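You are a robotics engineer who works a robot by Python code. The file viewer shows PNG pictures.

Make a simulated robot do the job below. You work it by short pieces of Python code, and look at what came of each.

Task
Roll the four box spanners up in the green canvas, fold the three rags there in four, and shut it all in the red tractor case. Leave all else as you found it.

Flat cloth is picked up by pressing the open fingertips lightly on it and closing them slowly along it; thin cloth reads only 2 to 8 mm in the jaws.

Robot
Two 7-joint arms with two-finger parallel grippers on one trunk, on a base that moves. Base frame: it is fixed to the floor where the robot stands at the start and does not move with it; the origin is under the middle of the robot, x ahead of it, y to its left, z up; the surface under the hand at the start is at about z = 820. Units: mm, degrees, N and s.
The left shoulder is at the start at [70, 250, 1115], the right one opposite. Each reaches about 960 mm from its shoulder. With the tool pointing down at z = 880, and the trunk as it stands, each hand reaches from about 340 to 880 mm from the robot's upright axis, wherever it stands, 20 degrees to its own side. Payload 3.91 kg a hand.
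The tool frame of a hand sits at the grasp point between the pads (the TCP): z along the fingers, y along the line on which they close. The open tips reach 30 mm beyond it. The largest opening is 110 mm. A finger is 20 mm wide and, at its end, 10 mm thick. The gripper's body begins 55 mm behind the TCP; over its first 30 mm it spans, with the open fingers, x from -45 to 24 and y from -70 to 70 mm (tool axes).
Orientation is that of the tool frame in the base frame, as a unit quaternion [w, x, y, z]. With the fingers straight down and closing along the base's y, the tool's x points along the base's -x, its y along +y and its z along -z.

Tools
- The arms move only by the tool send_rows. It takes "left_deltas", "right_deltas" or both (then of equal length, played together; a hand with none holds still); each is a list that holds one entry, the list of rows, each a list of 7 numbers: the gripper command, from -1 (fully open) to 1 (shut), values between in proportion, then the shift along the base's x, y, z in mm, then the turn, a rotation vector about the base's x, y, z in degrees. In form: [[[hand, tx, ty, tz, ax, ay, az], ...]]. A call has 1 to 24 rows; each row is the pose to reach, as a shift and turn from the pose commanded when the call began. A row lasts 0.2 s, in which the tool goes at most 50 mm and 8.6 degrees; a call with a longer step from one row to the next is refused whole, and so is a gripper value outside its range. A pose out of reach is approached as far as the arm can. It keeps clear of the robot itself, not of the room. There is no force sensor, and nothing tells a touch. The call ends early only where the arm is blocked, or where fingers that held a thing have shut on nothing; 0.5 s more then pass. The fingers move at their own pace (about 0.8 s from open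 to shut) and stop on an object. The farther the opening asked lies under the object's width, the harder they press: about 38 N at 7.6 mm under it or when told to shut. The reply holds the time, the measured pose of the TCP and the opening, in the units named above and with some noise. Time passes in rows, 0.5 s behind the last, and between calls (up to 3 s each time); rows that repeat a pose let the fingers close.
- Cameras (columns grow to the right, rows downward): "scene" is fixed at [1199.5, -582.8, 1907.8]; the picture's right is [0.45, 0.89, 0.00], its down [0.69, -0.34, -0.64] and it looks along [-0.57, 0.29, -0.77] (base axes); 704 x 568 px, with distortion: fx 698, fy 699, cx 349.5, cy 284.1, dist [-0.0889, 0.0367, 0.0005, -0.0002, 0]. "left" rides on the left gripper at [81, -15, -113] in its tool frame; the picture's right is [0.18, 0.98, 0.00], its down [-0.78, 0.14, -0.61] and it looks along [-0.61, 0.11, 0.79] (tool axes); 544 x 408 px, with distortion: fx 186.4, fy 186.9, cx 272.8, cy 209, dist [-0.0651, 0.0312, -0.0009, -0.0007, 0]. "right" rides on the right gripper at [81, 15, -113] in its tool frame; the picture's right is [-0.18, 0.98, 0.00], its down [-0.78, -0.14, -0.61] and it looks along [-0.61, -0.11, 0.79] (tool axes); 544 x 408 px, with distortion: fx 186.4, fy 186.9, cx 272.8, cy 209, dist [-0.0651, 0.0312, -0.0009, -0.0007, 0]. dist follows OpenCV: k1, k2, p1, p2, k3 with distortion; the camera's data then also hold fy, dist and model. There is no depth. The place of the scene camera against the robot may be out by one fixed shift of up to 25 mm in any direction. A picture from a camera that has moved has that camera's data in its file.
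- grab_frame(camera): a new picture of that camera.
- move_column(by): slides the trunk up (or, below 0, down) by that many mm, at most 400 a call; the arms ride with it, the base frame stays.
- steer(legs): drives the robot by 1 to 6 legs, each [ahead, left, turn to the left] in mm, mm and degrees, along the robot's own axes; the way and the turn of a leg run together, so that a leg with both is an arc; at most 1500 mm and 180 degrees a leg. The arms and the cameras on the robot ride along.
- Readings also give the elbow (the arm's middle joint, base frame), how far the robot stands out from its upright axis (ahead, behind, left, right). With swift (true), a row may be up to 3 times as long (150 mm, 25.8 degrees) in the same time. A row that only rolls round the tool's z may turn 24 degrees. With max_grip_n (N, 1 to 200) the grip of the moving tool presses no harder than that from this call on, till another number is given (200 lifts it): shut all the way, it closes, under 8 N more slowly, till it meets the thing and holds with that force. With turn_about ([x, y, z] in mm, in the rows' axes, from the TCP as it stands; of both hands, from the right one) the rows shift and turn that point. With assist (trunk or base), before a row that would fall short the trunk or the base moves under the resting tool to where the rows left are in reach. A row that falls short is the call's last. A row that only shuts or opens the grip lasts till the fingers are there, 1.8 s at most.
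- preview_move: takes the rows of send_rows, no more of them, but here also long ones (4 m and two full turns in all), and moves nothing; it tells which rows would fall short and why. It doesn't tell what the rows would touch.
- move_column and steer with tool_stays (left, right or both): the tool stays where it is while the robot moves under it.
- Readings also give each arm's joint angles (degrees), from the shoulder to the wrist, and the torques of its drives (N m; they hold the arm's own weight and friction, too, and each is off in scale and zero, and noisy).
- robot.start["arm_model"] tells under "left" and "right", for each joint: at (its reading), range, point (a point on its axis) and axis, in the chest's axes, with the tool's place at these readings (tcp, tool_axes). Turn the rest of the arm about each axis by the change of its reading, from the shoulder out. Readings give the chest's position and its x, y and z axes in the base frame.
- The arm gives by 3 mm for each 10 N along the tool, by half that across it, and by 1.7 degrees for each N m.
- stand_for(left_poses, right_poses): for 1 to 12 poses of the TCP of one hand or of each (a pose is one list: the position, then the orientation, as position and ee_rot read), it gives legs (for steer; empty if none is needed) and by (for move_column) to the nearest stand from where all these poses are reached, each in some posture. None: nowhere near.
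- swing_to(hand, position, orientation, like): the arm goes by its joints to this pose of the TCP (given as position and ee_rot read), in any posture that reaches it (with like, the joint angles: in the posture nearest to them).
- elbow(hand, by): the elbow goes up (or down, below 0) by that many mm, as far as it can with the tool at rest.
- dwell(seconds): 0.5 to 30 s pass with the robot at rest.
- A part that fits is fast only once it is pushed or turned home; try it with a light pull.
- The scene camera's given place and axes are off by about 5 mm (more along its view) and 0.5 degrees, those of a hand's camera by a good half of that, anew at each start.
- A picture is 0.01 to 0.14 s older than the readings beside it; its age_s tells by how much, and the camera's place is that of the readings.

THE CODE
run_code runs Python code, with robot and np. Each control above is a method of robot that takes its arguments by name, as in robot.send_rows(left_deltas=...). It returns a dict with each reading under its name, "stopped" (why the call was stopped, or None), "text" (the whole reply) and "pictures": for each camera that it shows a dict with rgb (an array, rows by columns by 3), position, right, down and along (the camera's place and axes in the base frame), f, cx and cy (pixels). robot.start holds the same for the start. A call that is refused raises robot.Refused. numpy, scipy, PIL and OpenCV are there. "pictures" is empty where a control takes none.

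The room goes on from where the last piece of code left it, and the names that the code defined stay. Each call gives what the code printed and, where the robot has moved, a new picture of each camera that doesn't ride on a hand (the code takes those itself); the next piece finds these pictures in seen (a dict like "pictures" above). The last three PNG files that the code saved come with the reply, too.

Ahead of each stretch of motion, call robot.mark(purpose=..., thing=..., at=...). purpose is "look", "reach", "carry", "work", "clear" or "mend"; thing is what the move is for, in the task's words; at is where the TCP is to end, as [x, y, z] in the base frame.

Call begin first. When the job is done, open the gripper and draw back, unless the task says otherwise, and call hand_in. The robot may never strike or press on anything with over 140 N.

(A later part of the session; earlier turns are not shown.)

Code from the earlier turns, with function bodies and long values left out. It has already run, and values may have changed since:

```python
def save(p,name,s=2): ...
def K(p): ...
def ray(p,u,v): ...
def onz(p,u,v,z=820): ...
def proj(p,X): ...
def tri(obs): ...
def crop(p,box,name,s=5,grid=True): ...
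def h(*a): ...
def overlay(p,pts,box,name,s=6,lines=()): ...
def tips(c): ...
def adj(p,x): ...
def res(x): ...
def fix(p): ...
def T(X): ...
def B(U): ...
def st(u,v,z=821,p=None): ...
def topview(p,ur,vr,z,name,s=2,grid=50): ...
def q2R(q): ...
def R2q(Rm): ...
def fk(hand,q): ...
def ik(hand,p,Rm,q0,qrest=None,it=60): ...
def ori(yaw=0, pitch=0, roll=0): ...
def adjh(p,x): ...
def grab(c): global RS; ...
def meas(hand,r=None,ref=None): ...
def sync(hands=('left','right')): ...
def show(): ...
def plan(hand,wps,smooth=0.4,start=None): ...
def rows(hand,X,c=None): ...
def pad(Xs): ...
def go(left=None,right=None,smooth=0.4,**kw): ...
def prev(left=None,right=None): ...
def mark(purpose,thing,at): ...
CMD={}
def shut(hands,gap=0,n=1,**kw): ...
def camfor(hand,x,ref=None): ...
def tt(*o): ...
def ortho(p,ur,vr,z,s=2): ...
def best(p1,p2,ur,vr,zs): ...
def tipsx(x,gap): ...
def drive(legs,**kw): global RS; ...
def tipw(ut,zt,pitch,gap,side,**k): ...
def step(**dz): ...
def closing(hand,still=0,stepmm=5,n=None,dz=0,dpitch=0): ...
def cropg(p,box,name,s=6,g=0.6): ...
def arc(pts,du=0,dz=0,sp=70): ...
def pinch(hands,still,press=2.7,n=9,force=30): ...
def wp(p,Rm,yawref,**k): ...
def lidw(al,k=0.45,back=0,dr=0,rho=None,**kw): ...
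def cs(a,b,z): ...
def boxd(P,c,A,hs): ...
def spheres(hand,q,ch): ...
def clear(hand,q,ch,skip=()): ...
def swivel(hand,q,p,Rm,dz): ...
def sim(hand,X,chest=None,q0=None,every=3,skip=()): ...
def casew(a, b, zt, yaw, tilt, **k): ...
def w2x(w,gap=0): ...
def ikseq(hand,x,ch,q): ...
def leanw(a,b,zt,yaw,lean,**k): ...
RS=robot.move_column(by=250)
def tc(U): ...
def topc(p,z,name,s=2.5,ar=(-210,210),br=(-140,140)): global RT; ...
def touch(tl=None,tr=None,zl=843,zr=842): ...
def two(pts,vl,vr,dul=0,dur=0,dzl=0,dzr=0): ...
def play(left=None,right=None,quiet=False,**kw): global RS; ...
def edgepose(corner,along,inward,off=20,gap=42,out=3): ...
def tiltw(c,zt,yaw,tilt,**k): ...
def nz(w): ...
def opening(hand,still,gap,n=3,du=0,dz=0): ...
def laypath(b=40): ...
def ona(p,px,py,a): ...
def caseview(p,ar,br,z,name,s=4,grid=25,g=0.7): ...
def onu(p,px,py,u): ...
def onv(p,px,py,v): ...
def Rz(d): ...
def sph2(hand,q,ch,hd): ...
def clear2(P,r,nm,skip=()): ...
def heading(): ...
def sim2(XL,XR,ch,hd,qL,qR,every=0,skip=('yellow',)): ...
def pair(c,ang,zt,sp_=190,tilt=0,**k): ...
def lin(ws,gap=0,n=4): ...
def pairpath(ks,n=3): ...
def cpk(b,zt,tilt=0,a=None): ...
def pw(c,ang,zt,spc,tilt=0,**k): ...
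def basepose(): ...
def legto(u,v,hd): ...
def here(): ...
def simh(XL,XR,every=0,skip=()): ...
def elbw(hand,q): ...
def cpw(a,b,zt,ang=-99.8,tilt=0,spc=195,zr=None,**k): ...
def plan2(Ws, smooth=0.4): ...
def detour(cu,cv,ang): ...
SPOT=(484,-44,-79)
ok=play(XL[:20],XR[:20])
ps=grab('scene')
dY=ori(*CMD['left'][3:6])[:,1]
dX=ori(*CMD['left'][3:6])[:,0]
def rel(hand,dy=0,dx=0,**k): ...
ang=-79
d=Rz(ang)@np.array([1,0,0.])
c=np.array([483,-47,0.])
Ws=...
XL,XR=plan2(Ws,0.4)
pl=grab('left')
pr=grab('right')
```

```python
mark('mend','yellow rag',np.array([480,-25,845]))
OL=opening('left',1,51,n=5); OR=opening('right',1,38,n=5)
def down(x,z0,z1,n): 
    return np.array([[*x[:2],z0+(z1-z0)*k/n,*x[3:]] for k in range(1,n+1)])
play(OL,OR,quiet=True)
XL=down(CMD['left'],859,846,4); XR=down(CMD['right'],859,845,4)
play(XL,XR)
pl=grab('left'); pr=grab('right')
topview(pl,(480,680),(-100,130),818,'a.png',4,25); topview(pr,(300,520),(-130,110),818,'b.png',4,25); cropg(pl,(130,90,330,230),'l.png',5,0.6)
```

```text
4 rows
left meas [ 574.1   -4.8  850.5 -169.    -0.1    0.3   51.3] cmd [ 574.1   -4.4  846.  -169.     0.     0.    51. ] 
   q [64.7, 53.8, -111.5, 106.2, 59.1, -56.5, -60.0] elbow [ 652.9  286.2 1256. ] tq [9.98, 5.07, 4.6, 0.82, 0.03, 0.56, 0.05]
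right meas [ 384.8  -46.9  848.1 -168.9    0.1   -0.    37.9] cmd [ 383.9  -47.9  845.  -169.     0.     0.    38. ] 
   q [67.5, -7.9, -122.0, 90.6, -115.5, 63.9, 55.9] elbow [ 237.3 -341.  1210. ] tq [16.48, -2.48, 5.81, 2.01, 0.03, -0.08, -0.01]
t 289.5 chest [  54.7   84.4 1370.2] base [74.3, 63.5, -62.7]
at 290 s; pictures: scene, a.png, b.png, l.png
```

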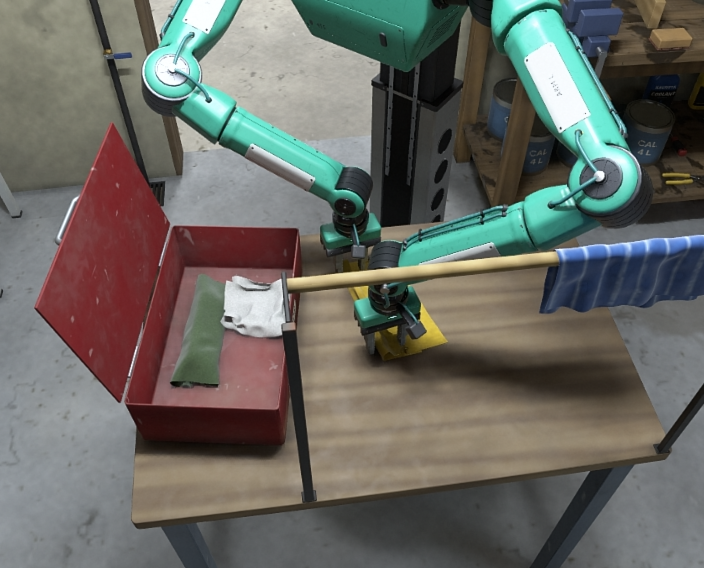

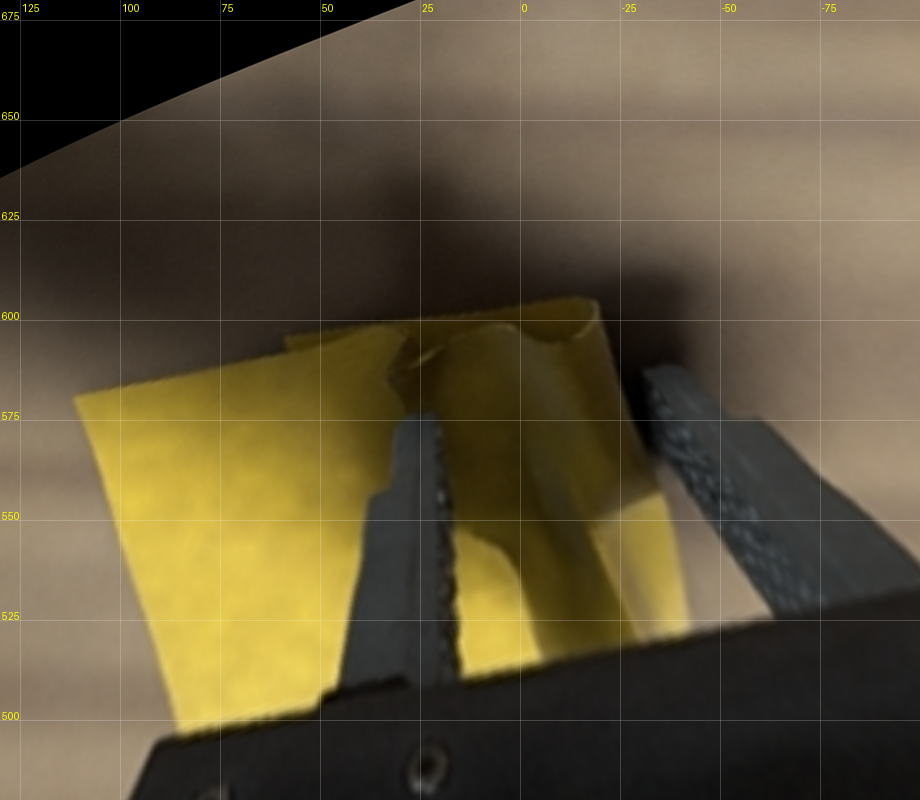

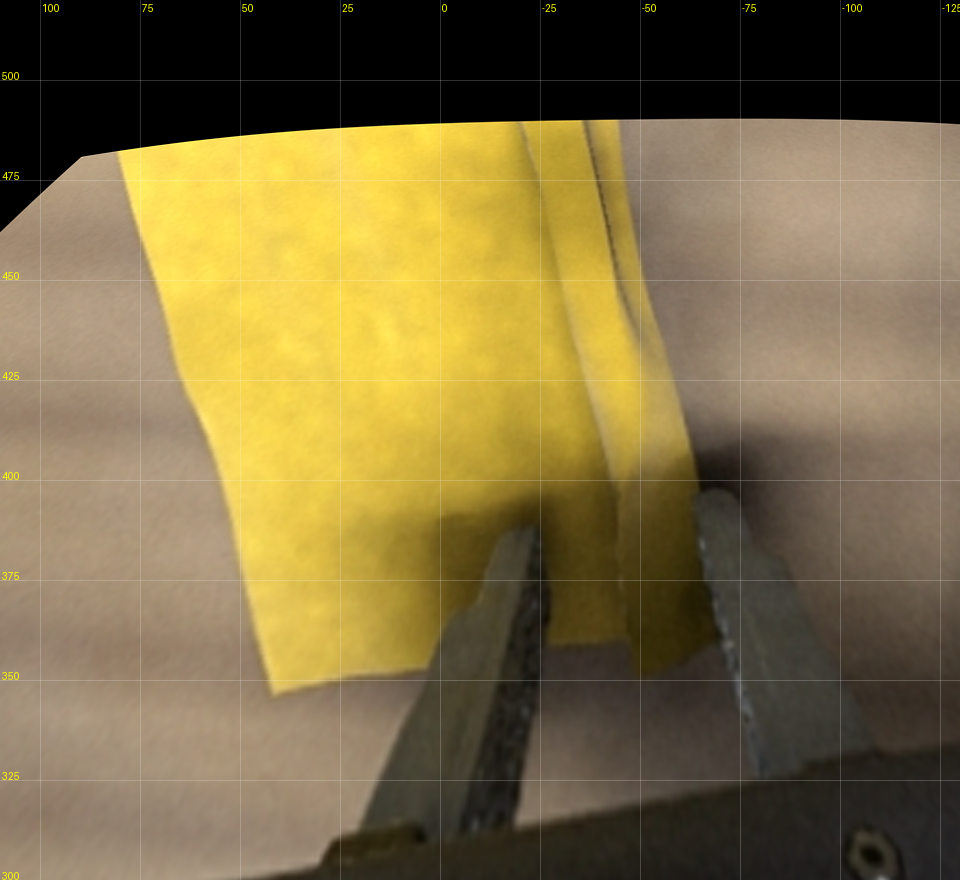

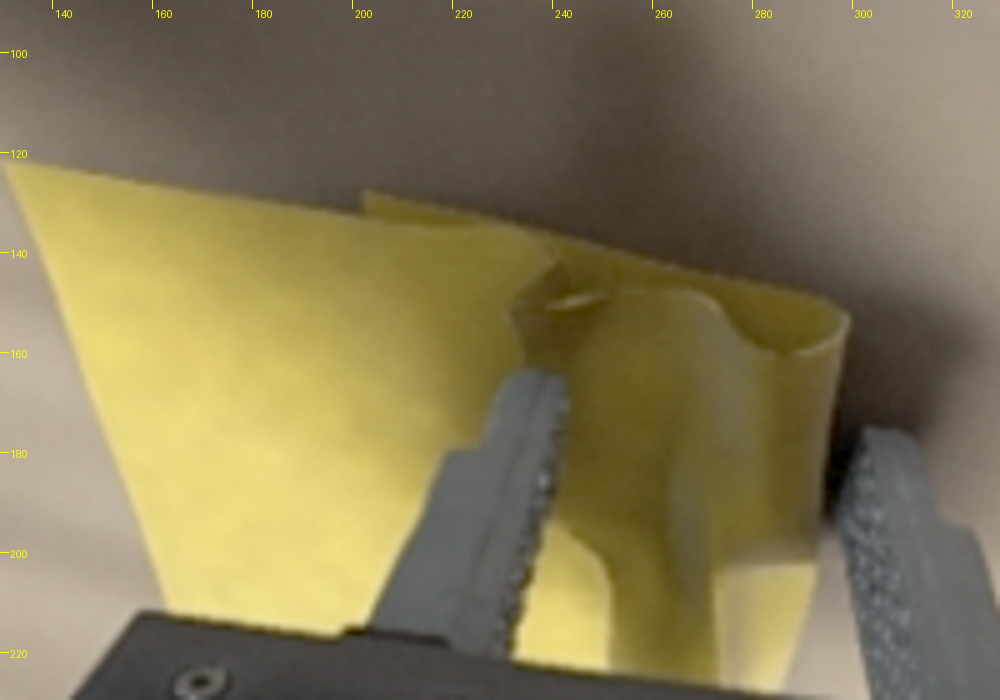

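```python
XL=closing('left',1,n=10); XR=closing('right',1,n=10); XL[:,2]=846.8; XR[:,2]=845.6
print(XL[[0,-1]].round(1),XR[[0,-1]].round(1))
mark('mend','yellow rag',XL[-1,:3])
play(XL,XR,max_grip_n=30)
pl=grab('left'); pr=grab('right')
topview(pl,(480,680),(-100,130),818,'a.png',4,25); topview(pr,(300,520),(-130,110),818,'b.png',4,25); cropg(pl,(130,90,330,230),'l.png',5,0.6)
```

```text
[[ 574.5   -7.   846.8 -169.     0.     0.    46.2]
 [ 578.6  -27.7  846.8 -169.     0.     0.     0. ]] [[ 384.2  -49.8  845.6 -169.     0.     0.    34.1]
 [ 387.1  -64.6  845.6 -169.     0.     0.     0. ]]
10 rows
left meas [ 578.6  -27.6  850.4 -168.9    0.2    0.2    2.4] cmd [ 578.6  -27.7  846.8 -169.     0.     0.     0. ] 
   q [65.0, 51.1, -110.4, 103.7, 61.2, -57.2, -60.8] elbow [ 653.6  267.5 1252. ] tq [11.68, 7.32, 5.19, 0.83, -0.33, 0.13, 0.08]
right meas [ 387.9  -63.8  848.2 -169.    -0.1   -0.1    2.4] cmd [ 387.1  -64.6  845.6 -169.     0.     0.     0. ] 
   q [68.2, -6.2, -121.8, 90.7, -115.1, 63.3, 54.3] elbow [ 232.4 -352.4 1213.2] tq [17.18, -1.42, 5.68, 2.56, 0.01, 0.0, 0.04]
t 291.9 chest [  54.7   84.2 1369.7] base [74.3, 63.5, -62.7]
at 292 s; pictures: scene, a.png, b.png, l.png
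```

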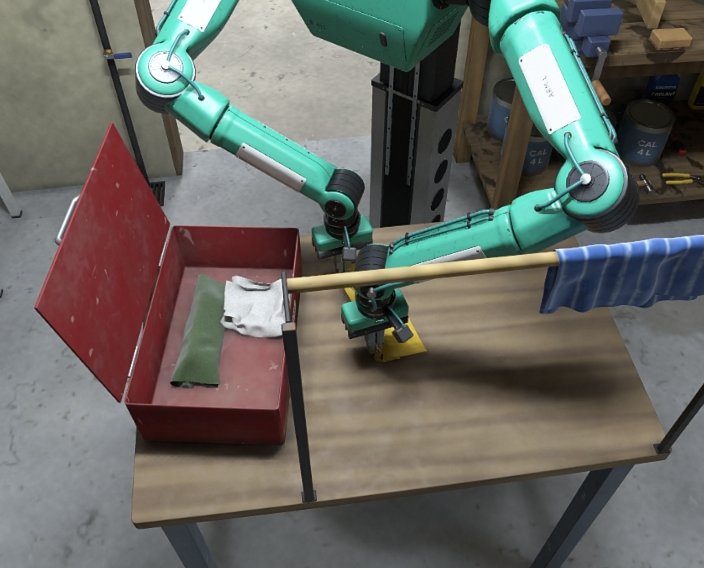

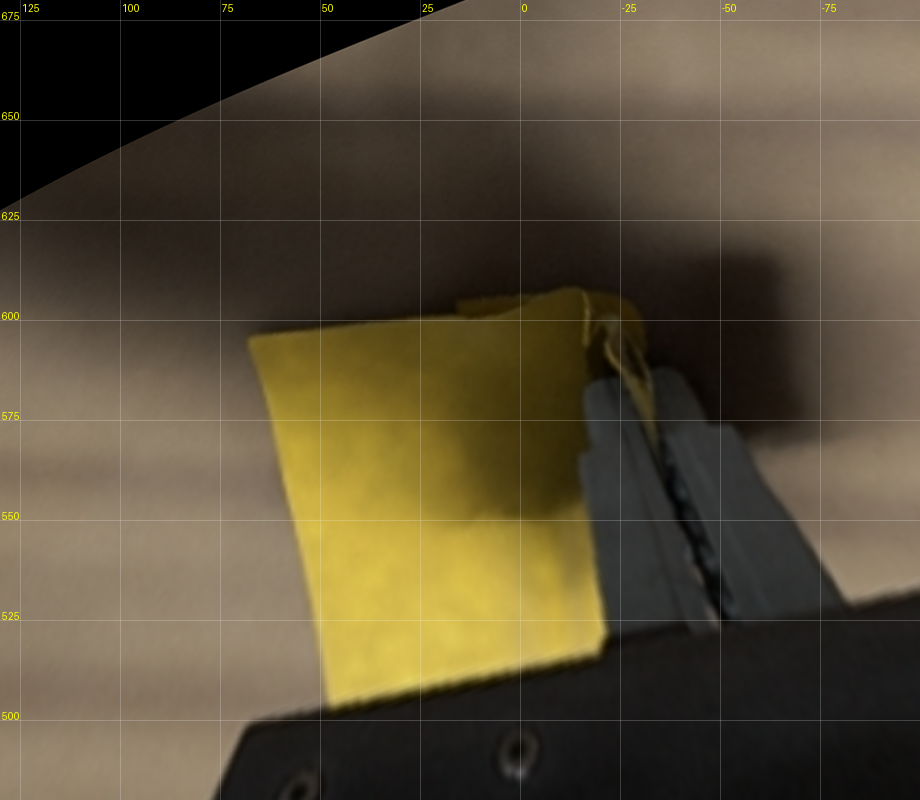

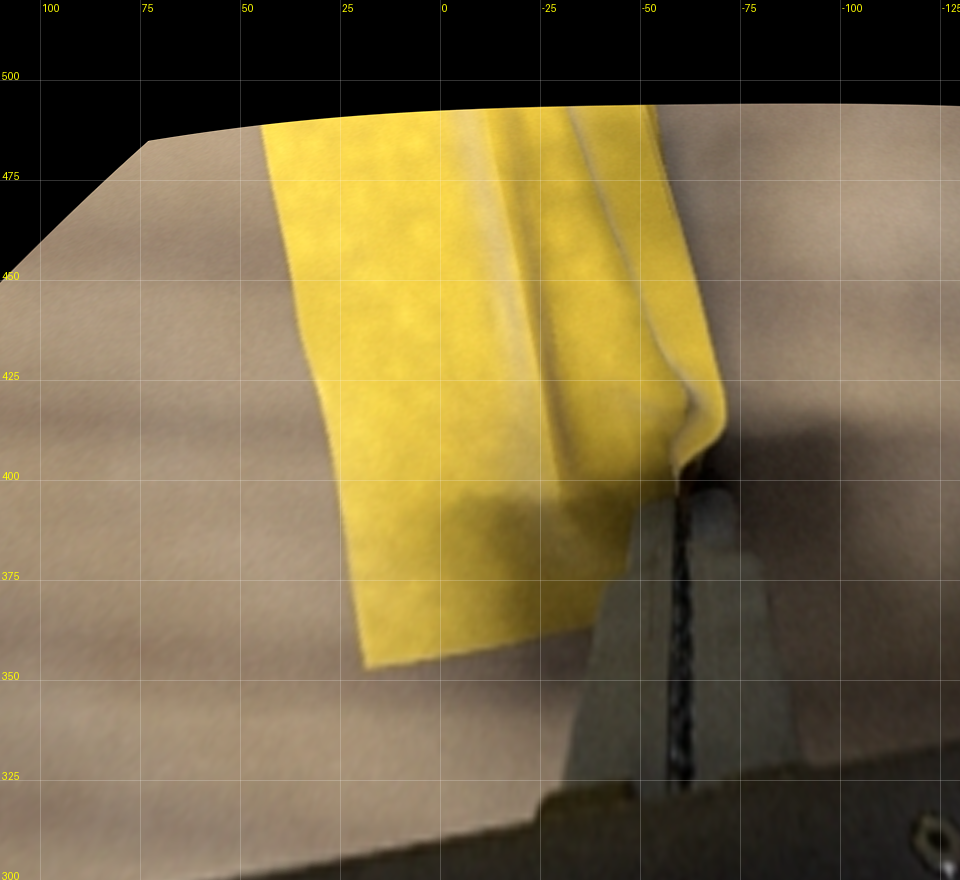

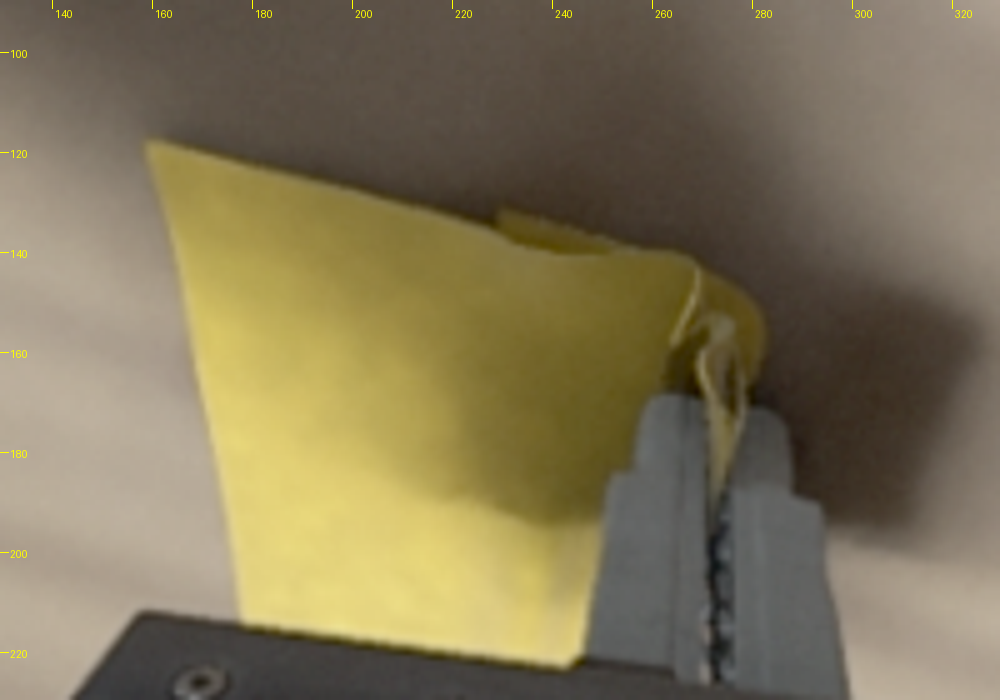

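```python
E0=np.array([353.,19,0]); E1=np.array([595.5,67,0]); ed=(E1-E0)/np.linalg.norm(E1-E0); en=np.array([ed[1],-ed[0],0]); ang=np.degrees(np.arctan2(ed[1],ed[0]))-90; print(ang,np.linalg.norm(E1-E0))
c=(E0+E1)/2+22*en
P=pw(c,ang,868,198,gap=36,sp=110)
Ws=[[dict(z=858,t=0.4),dict(z=857,t=0.4)],[dict(z=866,gap=34,t=0.6),dict(z=865,gap=34,t=0.6)],[rel('left',-3,z=900,gap=36,sp=100),rel('right',-3,z=900,gap=36,sp=100)],P]
XL,XR=plan2(Ws,0.3); simh(XL,XR); prev(XL,XR)
mark('mend','yellow rag',np.array([*c[:2],898]))
play(XL,XR)
pl=grab('left'); pr=grab('right'); ps=grab('scene')
topview(pl,(460,680),(-110,130),818,'a.png',4,25); topview(pr,(300,540),(-130,110),818,'b.png',4,25); cropg(ps,(310,230,470,390),'c.png',5,0.7)
```

```text
-78.80370438513552 247.20487454740856
{'left': [(29, 'blue', 'elbow', 6), 0, 29], 'right': [(20, 'wallL', 'body', 0), 0, 11], 'self': (44, 'box', 'cam', 6)}
every row is in reach
12 rows
left meas [ 575.8   40.   897.4 -168.9    0.1    0.1   36. ] cmd [ 575.6   40.6  898.  -168.8    0.     0.    36. ] 
   q [68.1, 63.3, -111.8, 115.6, 59.4, -58.9, -61.9] elbow [ 646.2  342.9 1289.8] tq [12.72, 7.08, 7.45, 2.48, 0.09, -0.18, -0.01]
right meas [ 381.8    1.7  898.1 -169.1    0.3    0.1   36.4] cmd [ 381.4    2.2  898.  -168.8    0.     0.    36. ] 
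   q [70.1, -12.4, -118.7, 95.0, -113.0, 69.1, 61.9] elbow [ 259.2 -318.9 1229. ] tq [18.86, -3.87, 9.1, 3.06, -0.09, -0.16, 0.05]
t 294.6 chest [  56.4   84.1 1369.5] base [74.3, 63.5, -62.7]
at 295 s; pictures: scene, a.png, b.png, c.png
```

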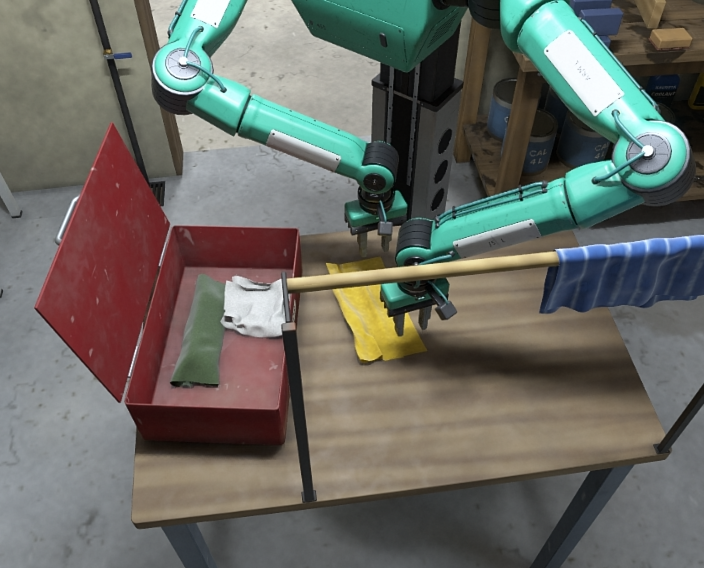

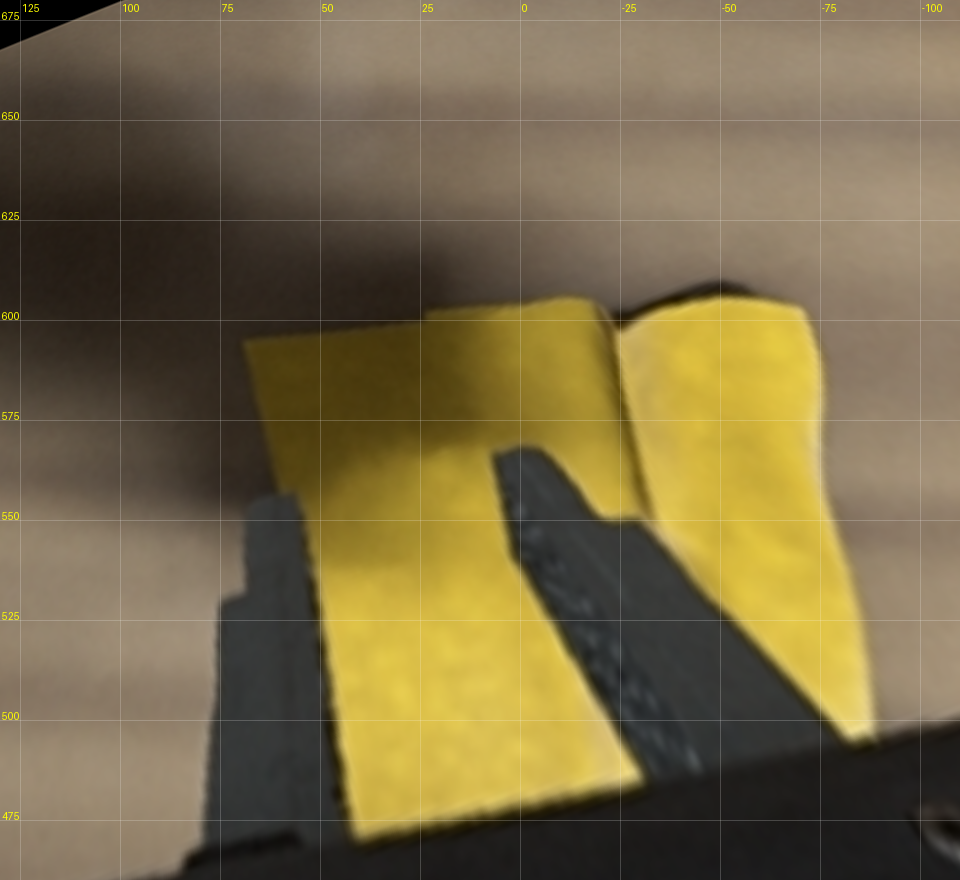

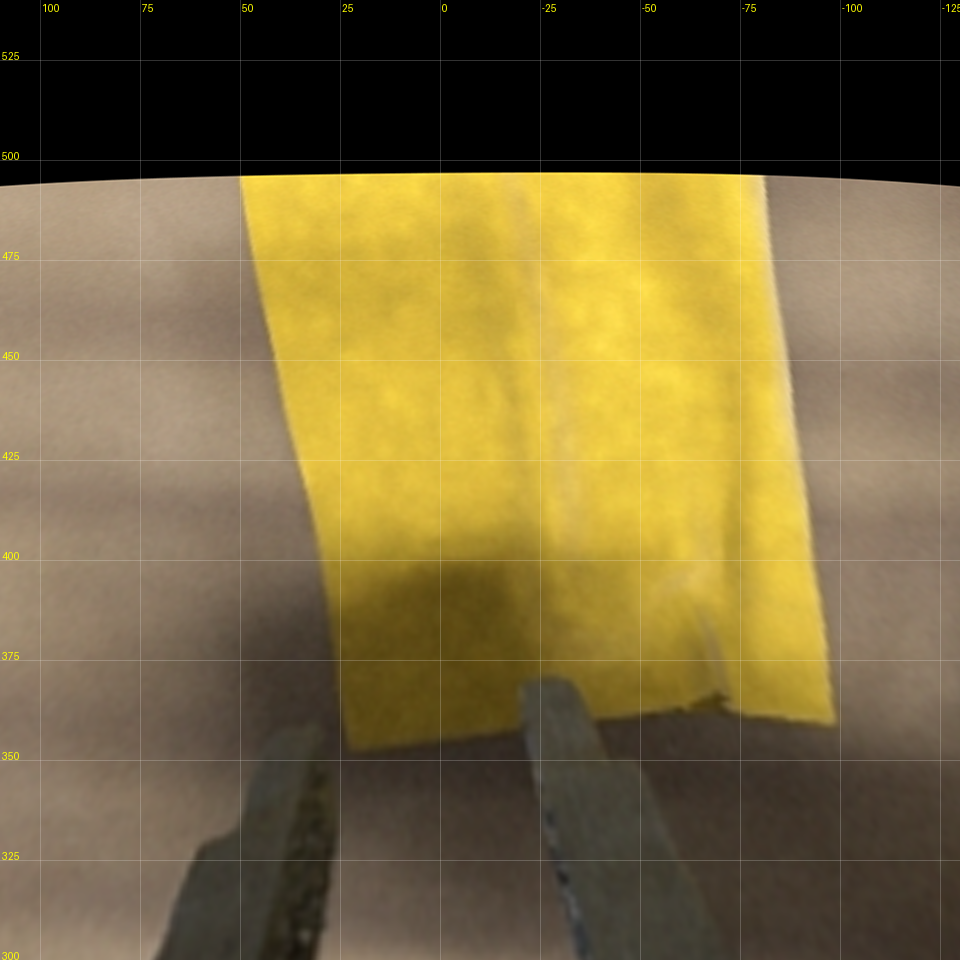

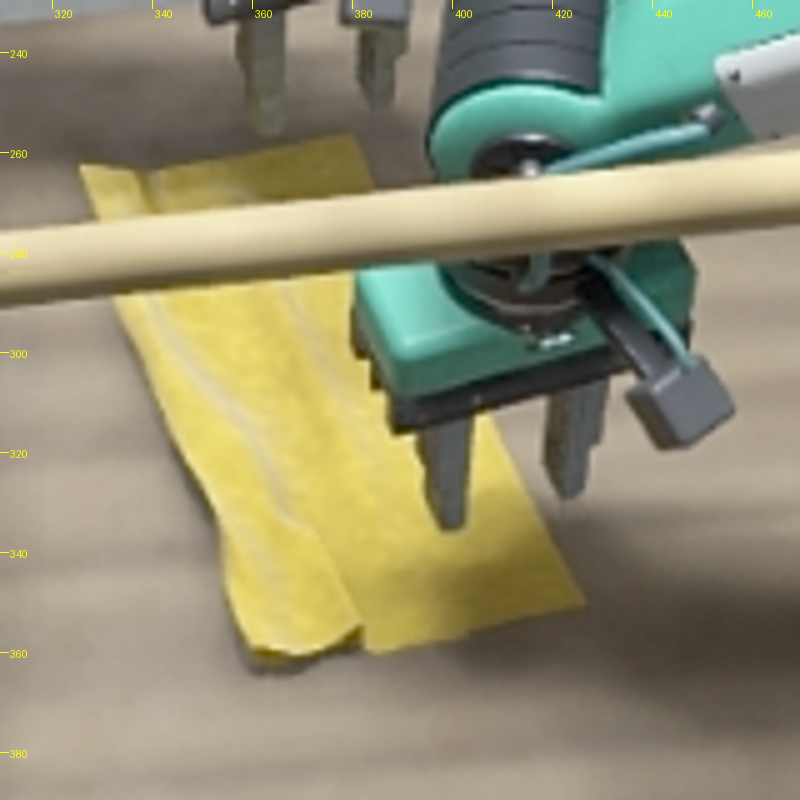

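```python
def tvpx(p,u,v,z=818):
    return proj(p,B(np.array([u,v,z],float)))
for nm,p,tv,sc in [('near crease',pr,(359,-99),(325.6,262.3)),('near top corner',pr,(352.5,23),(379.5,256.3)),('far crease',pl,(603,-71),(358.5,358.5)),('far top corner',pl,(595,69),(426.5,350)),('far pleat',pl,(603,-19),(383.5,360)),('far valley',pl,(597,-24),(381,354))]:
    q=np.ravel(tvpx(p,*tv)); print(nm,q.round(1),tt((ps,*sc),(p,*q[:2])))
cropg(pl,(210,100,390,230),'l.png',6,0.8); cropg(pr,(220,20,420,220),'r.png',5,1.3)
```

```text
near crease [361.3 176.4] (array([362.4, -95.5, 824.9]), [0.3, 0.3])
near top corner [256.2 180.2] (array([346.2,  21.8, 807.9]), [2.2, 2.2])
far crease [368.  170.1] (array([606.2, -63.4, 827.9]), [0.8, 0.8])
far top corner [250.6 130.3] (array([591.5,  69. , 806.5]), [0.1, 0.1])
far pleat [329.9 153.9] (array([605.1, -17.9, 815.3]), [3.2, 3.2])
far valley [330.9 160.3] (array([599.5, -20.5, 824.1]), [0.9, 0.9])
at 295 s; pictures: l.png, r.png
```

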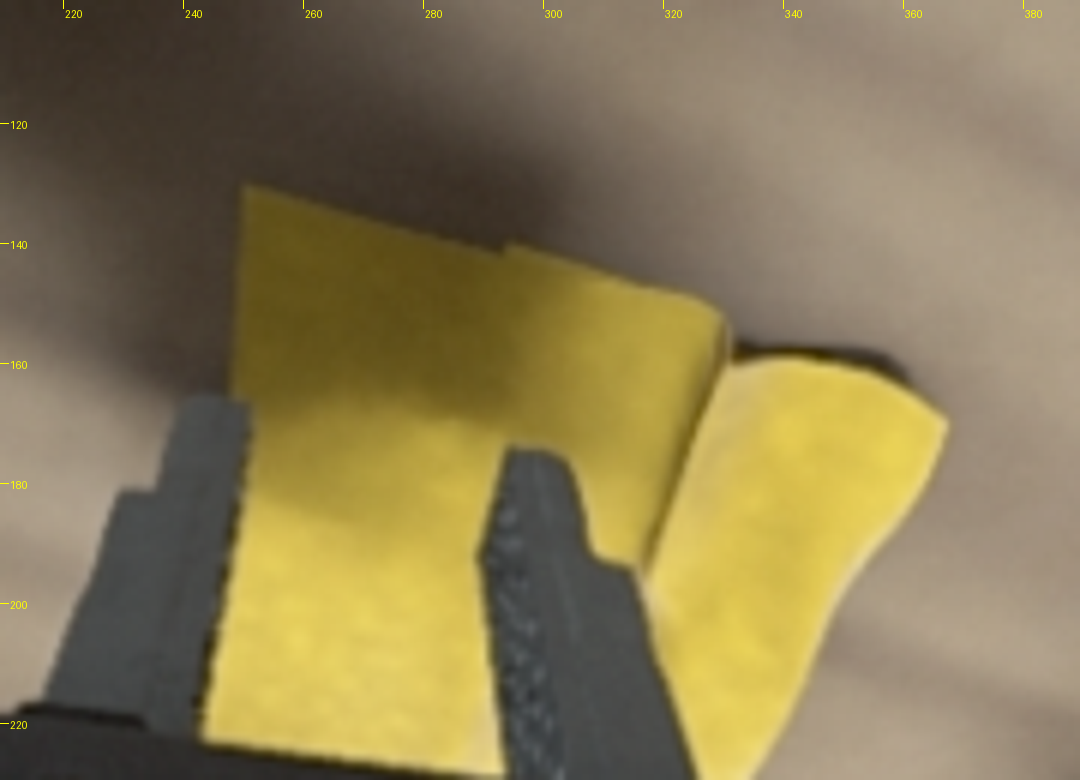

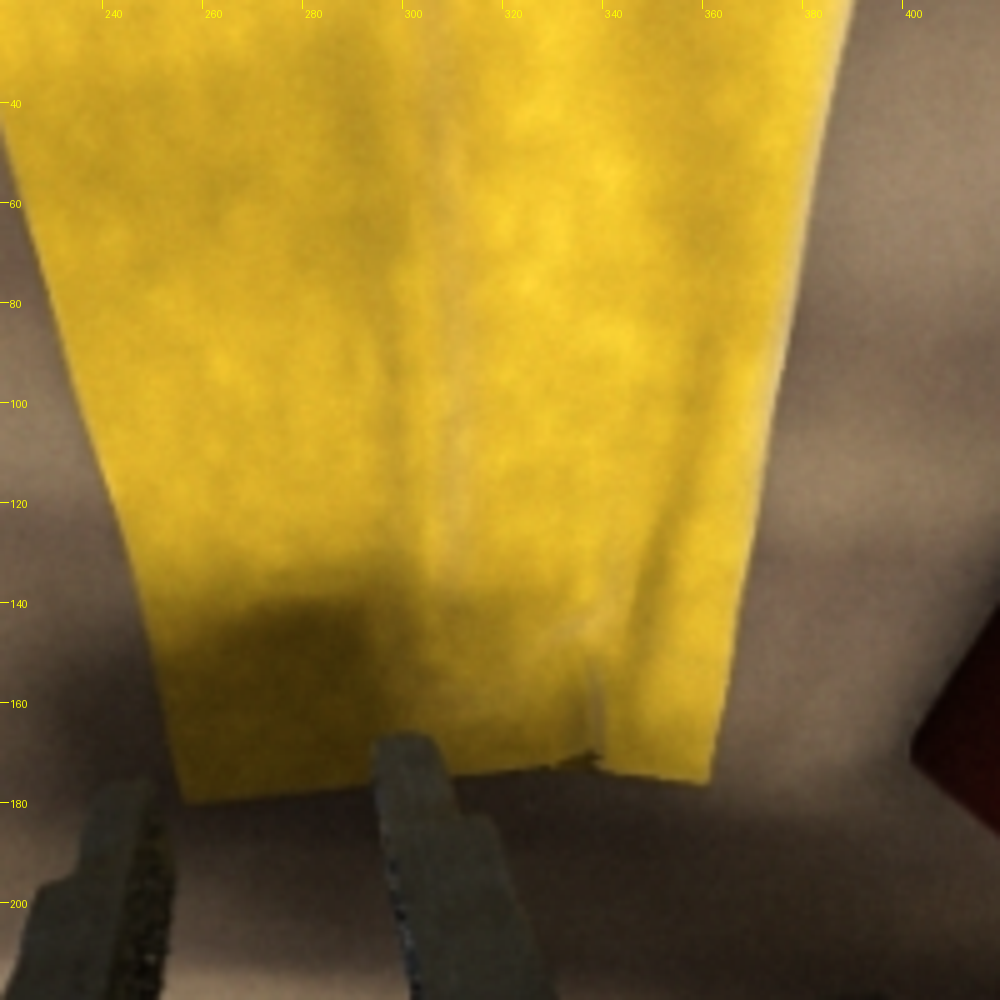

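```python
Ws=[[dict(u=579.5,v=-42,z=885,yaw=-169,gap=26,sp=110),dict(u=385,v=-75.5,z=885,yaw=-169,gap=27,sp=110)],[dict(z=871,sp=50),dict(z=871,sp=50)]]
XL,XR=plan2(Ws,0.3); simh(XL,XR)
mark('mend','yellow rag',np.array([579.5,-42,871]))
play(XL,XR)
pl=grab('left'); pr=grab('right')
topview(pl,(510,640),(-100,80),836,'a.png',5,20); topview(pr,(330,460),(-130,50),833,'b.png',5,20)
```

```text
{'left': [(27, 'blue', 'elbow', 3), 0, 29], 'right': [(9, 'wallL', 'body', 5), 0, 12], 'self': (46, 'flange', 'cam', 6)}
7 rows
left meas [ 580.3  -42.2  871.2 -169.     0.1    0.1   27.5] cmd [ 579.5  -42.   871.  -169.     0.     0.    26. ] 
   q [66.7, 50.9, -109.0, 105.0, 62.9, -59.7, -61.0] elbow [ 657.1  264.4 1258.2] tq [14.77, 6.02, 7.95, 2.1, -0.03, -0.08, 0.08]
right meas [ 385.9  -74.8  870.8 -168.9    0.1   -0.    28.2] cmd [ 385.   -75.5  871.  -169.     0.     0.    27. ] 
   q [71.3, -4.7, -121.1, 94.4, -113.4, 63.9, 54.8] elbow [ 230.9 -366.5 1232.9] tq [20.33, -2.45, 8.54, 2.57, -0.19, -0.21, 0.08]
t 296.3 chest [  56.4   83.6 1369.4] base [74.3, 63.5, -62.7]
at 296 s; pictures: scene, a.png, b.png
```

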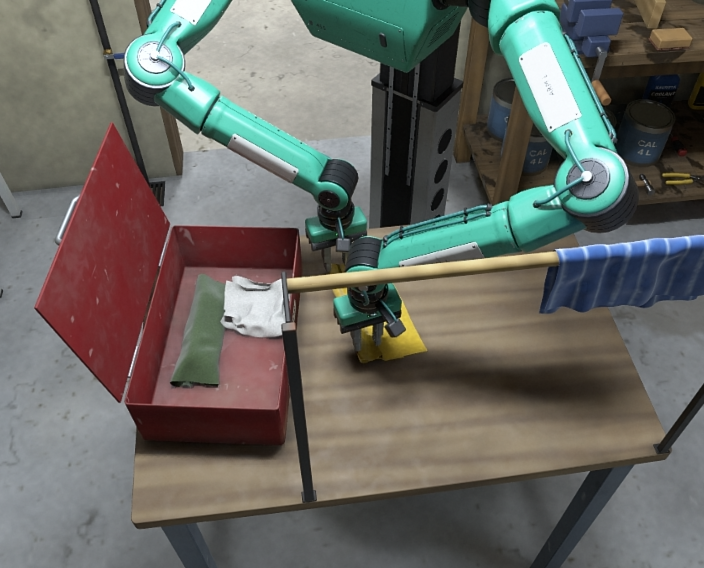

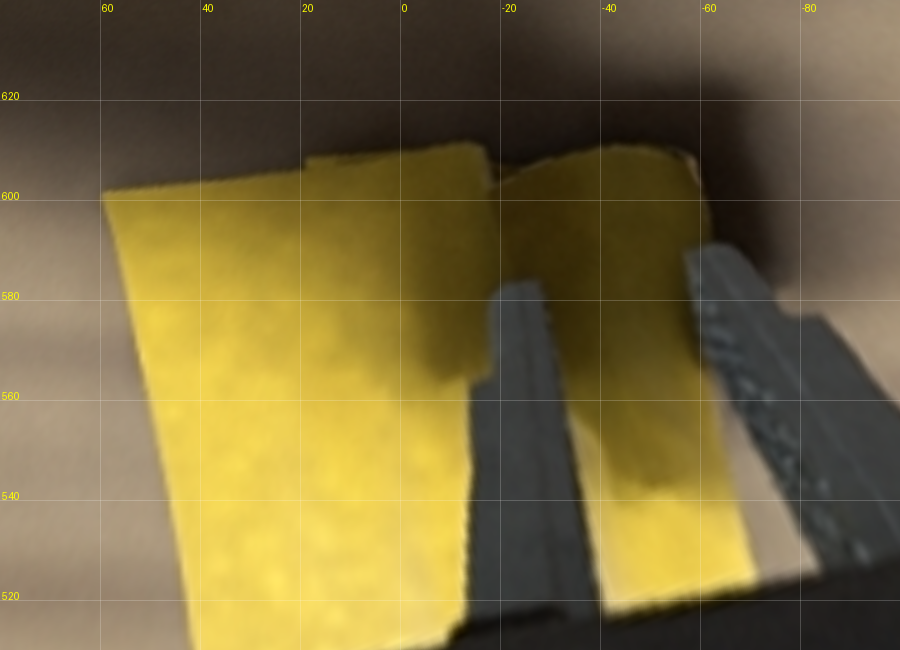

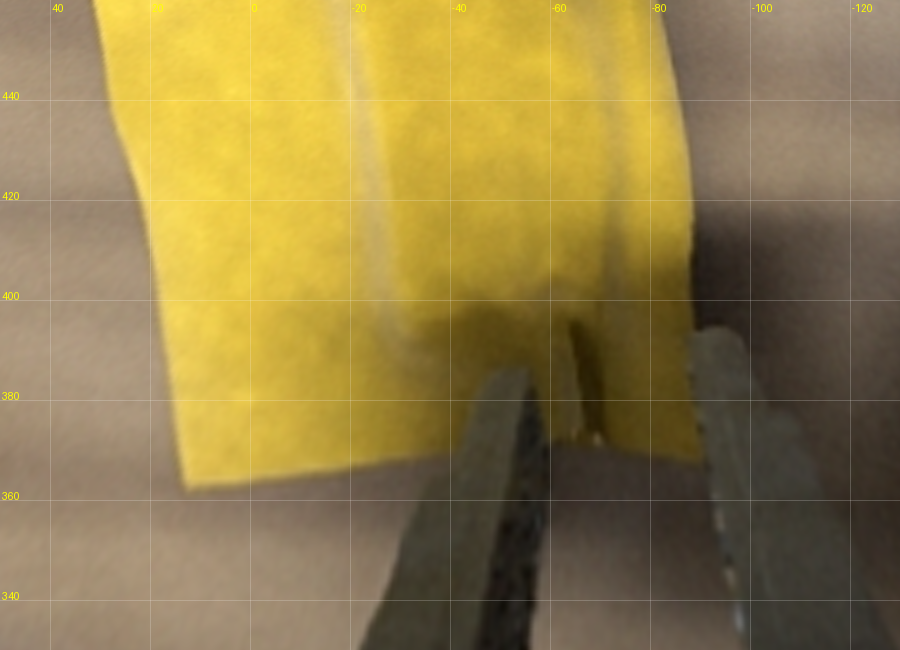

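```python
mark('mend','yellow rag',np.array([578.6,-37.3,847]))
Ws=[[dict(u=578.6,v=-37.3,z=867,t=0.25),dict(z=867,t=0.25)],[dict(z=855,sp=40),dict(z=854,sp=40)],[dict(z=847.2,sp=22),dict(z=845.8,sp=22)]]
XL,XR=plan2(Ws,0.2)
play(XL,XR)
XL=closing('left',0,n=7); XR=closing('right',-0.3,n=7)
play(XL,XR,max_grip_n=30)
pl=grab('left'); pr=grab('right')
topview(pl,(480,680),(-100,130),818,'a.png',4,25); topview(pr,(300,520),(-130,110),818,'b.png',4,25); cropg(pl,(130,90,330,230),'l.png',5,0.6)
```

```text
6 rows
left meas [ 578.4  -38.1  850.3 -169.1   -0.3    0.3   24. ] cmd [ 578.6  -37.3  847.2 -169.     0.     0.    26. ] 
   q [65.4, 49.7, -110.5, 102.8, 61.4, -57.6, -60.4] elbow [ 655.1  257.5 1250.1] tq [13.37, 6.08, 5.72, 0.91, 0.05, 0.14, 0.07]
right meas [ 385.6  -74.6  848.  -168.9    0.2    0.2   27. ] cmd [ 385.   -75.5  845.8 -169.     0.     0.    27. ] 
   q [68.9, -5.1, -122.3, 91.3, -114.4, 62.4, 53.5] elbow [ 228.6 -359.8 1218. ] tq [18.31, -2.26, 6.63, 2.31, -0.07, -0.27, 0.01]
t 298.3 chest [  54.9   83.9 1370.1] base [74.3, 63.5, -62.7]
7 rows
left meas [ 578.5  -38.1  850.5 -169.    -0.2   -0.3    0. ] cmd [ 578.6  -37.3  847.2 -169.     0.     0.     0. ] 
   q [65.3, 50.0, -110.4, 103.0, 61.0, -57.1, -60.3] elbow [ 654.4  259.3 1250.1] tq [12.9, 6.34, 5.07, 0.42, -0.05, -0.05, 0.11]
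right meas [ 385.2  -71.   848.1 -168.7    0.4   -0.2    1.5] cmd [ 384.3  -72.1  845.8 -169.     0.     0.     0. ] 
   q [68.8, -5.7, -122.3, 91.2, -114.6, 62.9, 54.0] elbow [ 230.5 -356.1 1216.9] tq [18.61, -1.74, 7.14, 2.51, -0.16, -0.32, 0.04]
t 306.2 chest [  54.9   83.8 1370. ] base [74.3, 63.5, -62.7]
at 306 s; pictures: scene, a.png, b.png, l.png
```

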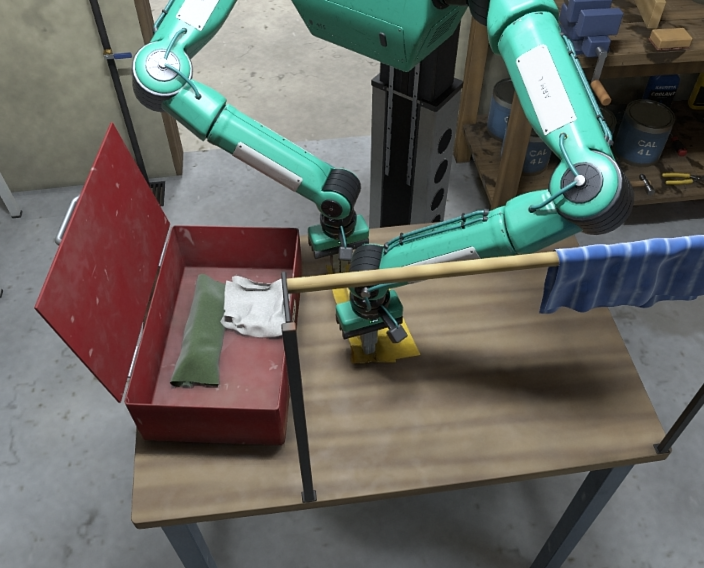

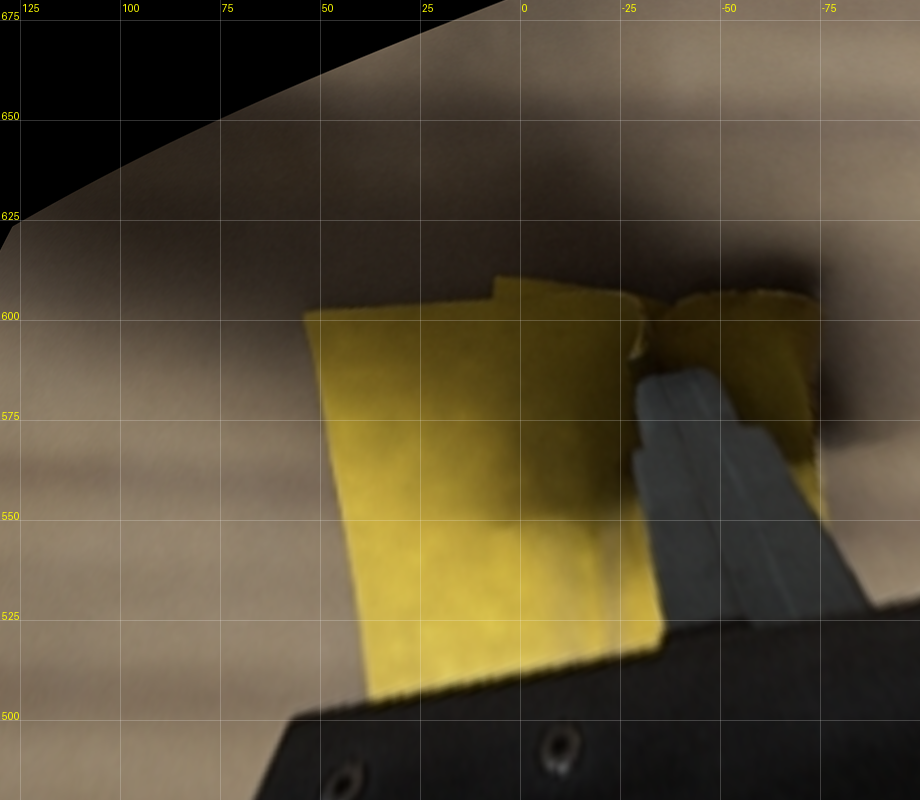

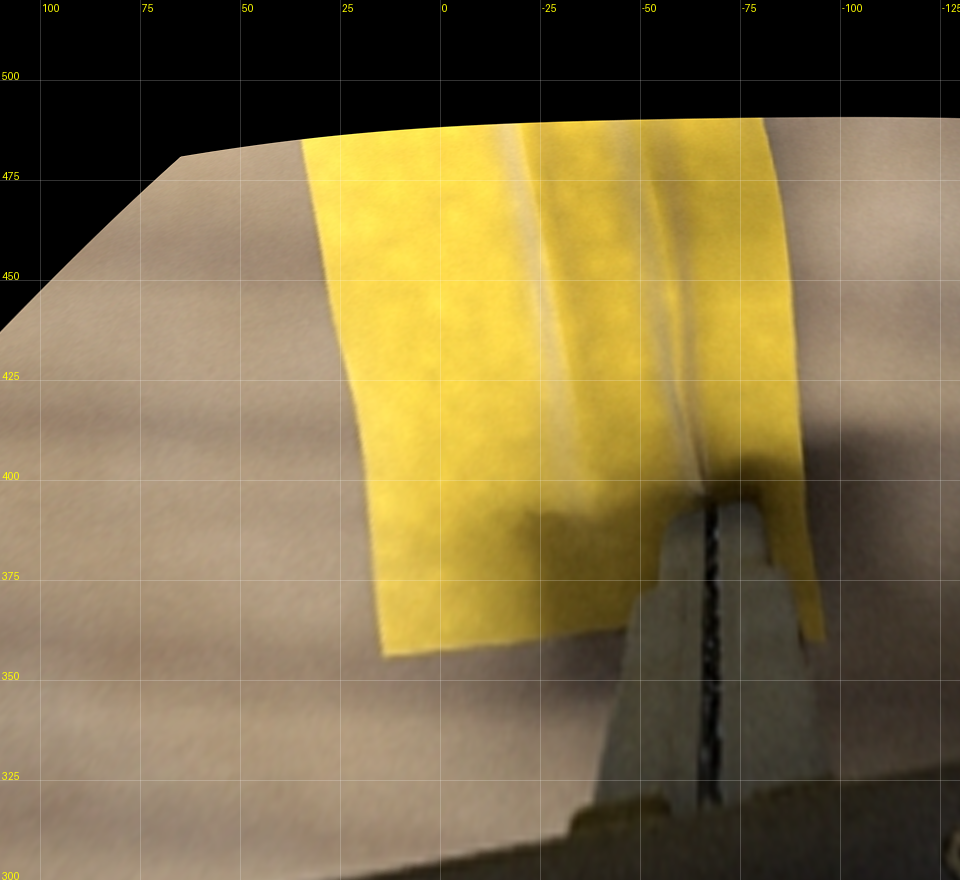

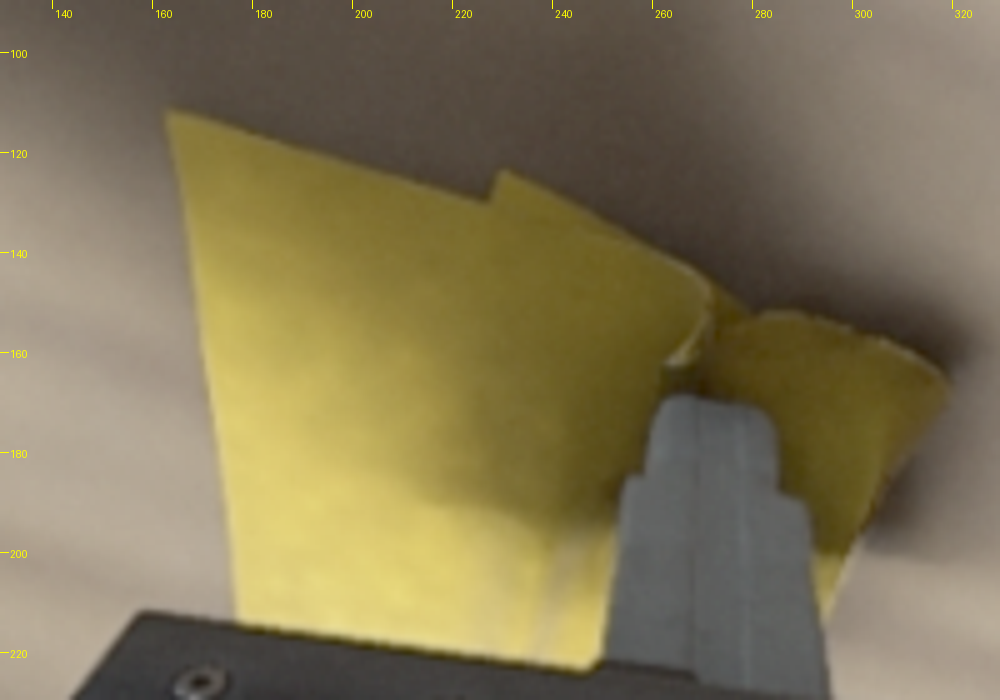

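```python
TL=tiltw((581,33.7),0,-170,-1.2); TR=tiltw((382.5,0.2),0,-170,-1.2)
def atz(w,z,**k): return {**w,'z':z,**k}
Ws=[[dict(z=853,gap=6,t=0.3),dict(z=851,gap=12,t=0.3)],[dict(z=880,gap=24,sp=80),dict(z=878,gap=26,sp=80)],[atz(TL,876,gap=39,sp=120),atz(TR,875,gap=39,sp=120)],[atz(TL,856,sp=60),atz(TR,855,sp=60)]]
XL,XR=plan2(Ws,0.3); simh(XL,XR)
mark('mend','yellow rag',np.array([581,33.7,856]))
play(XL,XR)
pl=grab('left'); pr=grab('right')
topview(pl,(510,640),(-80,100),818,'a.png',5,20); topview(pr,(330,460),(-110,70),818,'b.png',5,20); cropg(pr,(180,60,400,230),'r.png',5,1.2)
```

```text
{'left': [(30, 'blue', 'elbow', 2), 0, 33], 'right': [(12, 'wallL', 'body', 0), 0, 10], 'self': (46, 'box', 'cam', 2)}
10 rows
left meas [ 581.5   34.4  856.  -170.    -0.1   -1.    38.4] cmd [ 580.9   34.3  856.  -170.    -0.2   -1.2   39. ] 
   q [64.0, 60.2, -111.8, 109.9, 56.9, -54.3, -62.9] elbow [ 646.3  328.4 1267.9] tq [12.79, 8.55, 6.92, 2.53, -0.12, -0.02, 0.11]
right meas [ 383.3    1.3  855.5 -169.7   -0.    -1.1   38.8] cmd [ 382.4    0.8  855.  -170.    -0.2   -1.2   39. ] 
   q [62.7, -11.5, -118.4, 89.8, -119.2, 70.8, 59.2] elbow [ 240.6 -310.4 1183. ] tq [18.09, -4.34, 8.57, 3.74, -0.21, -0.27, 0.07]
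t 308.5 chest [  56.5   84.3 1369.1] base [74.3, 63.5, -62.7]
at 309 s; pictures: scene, a.png, b.png, r.png
```

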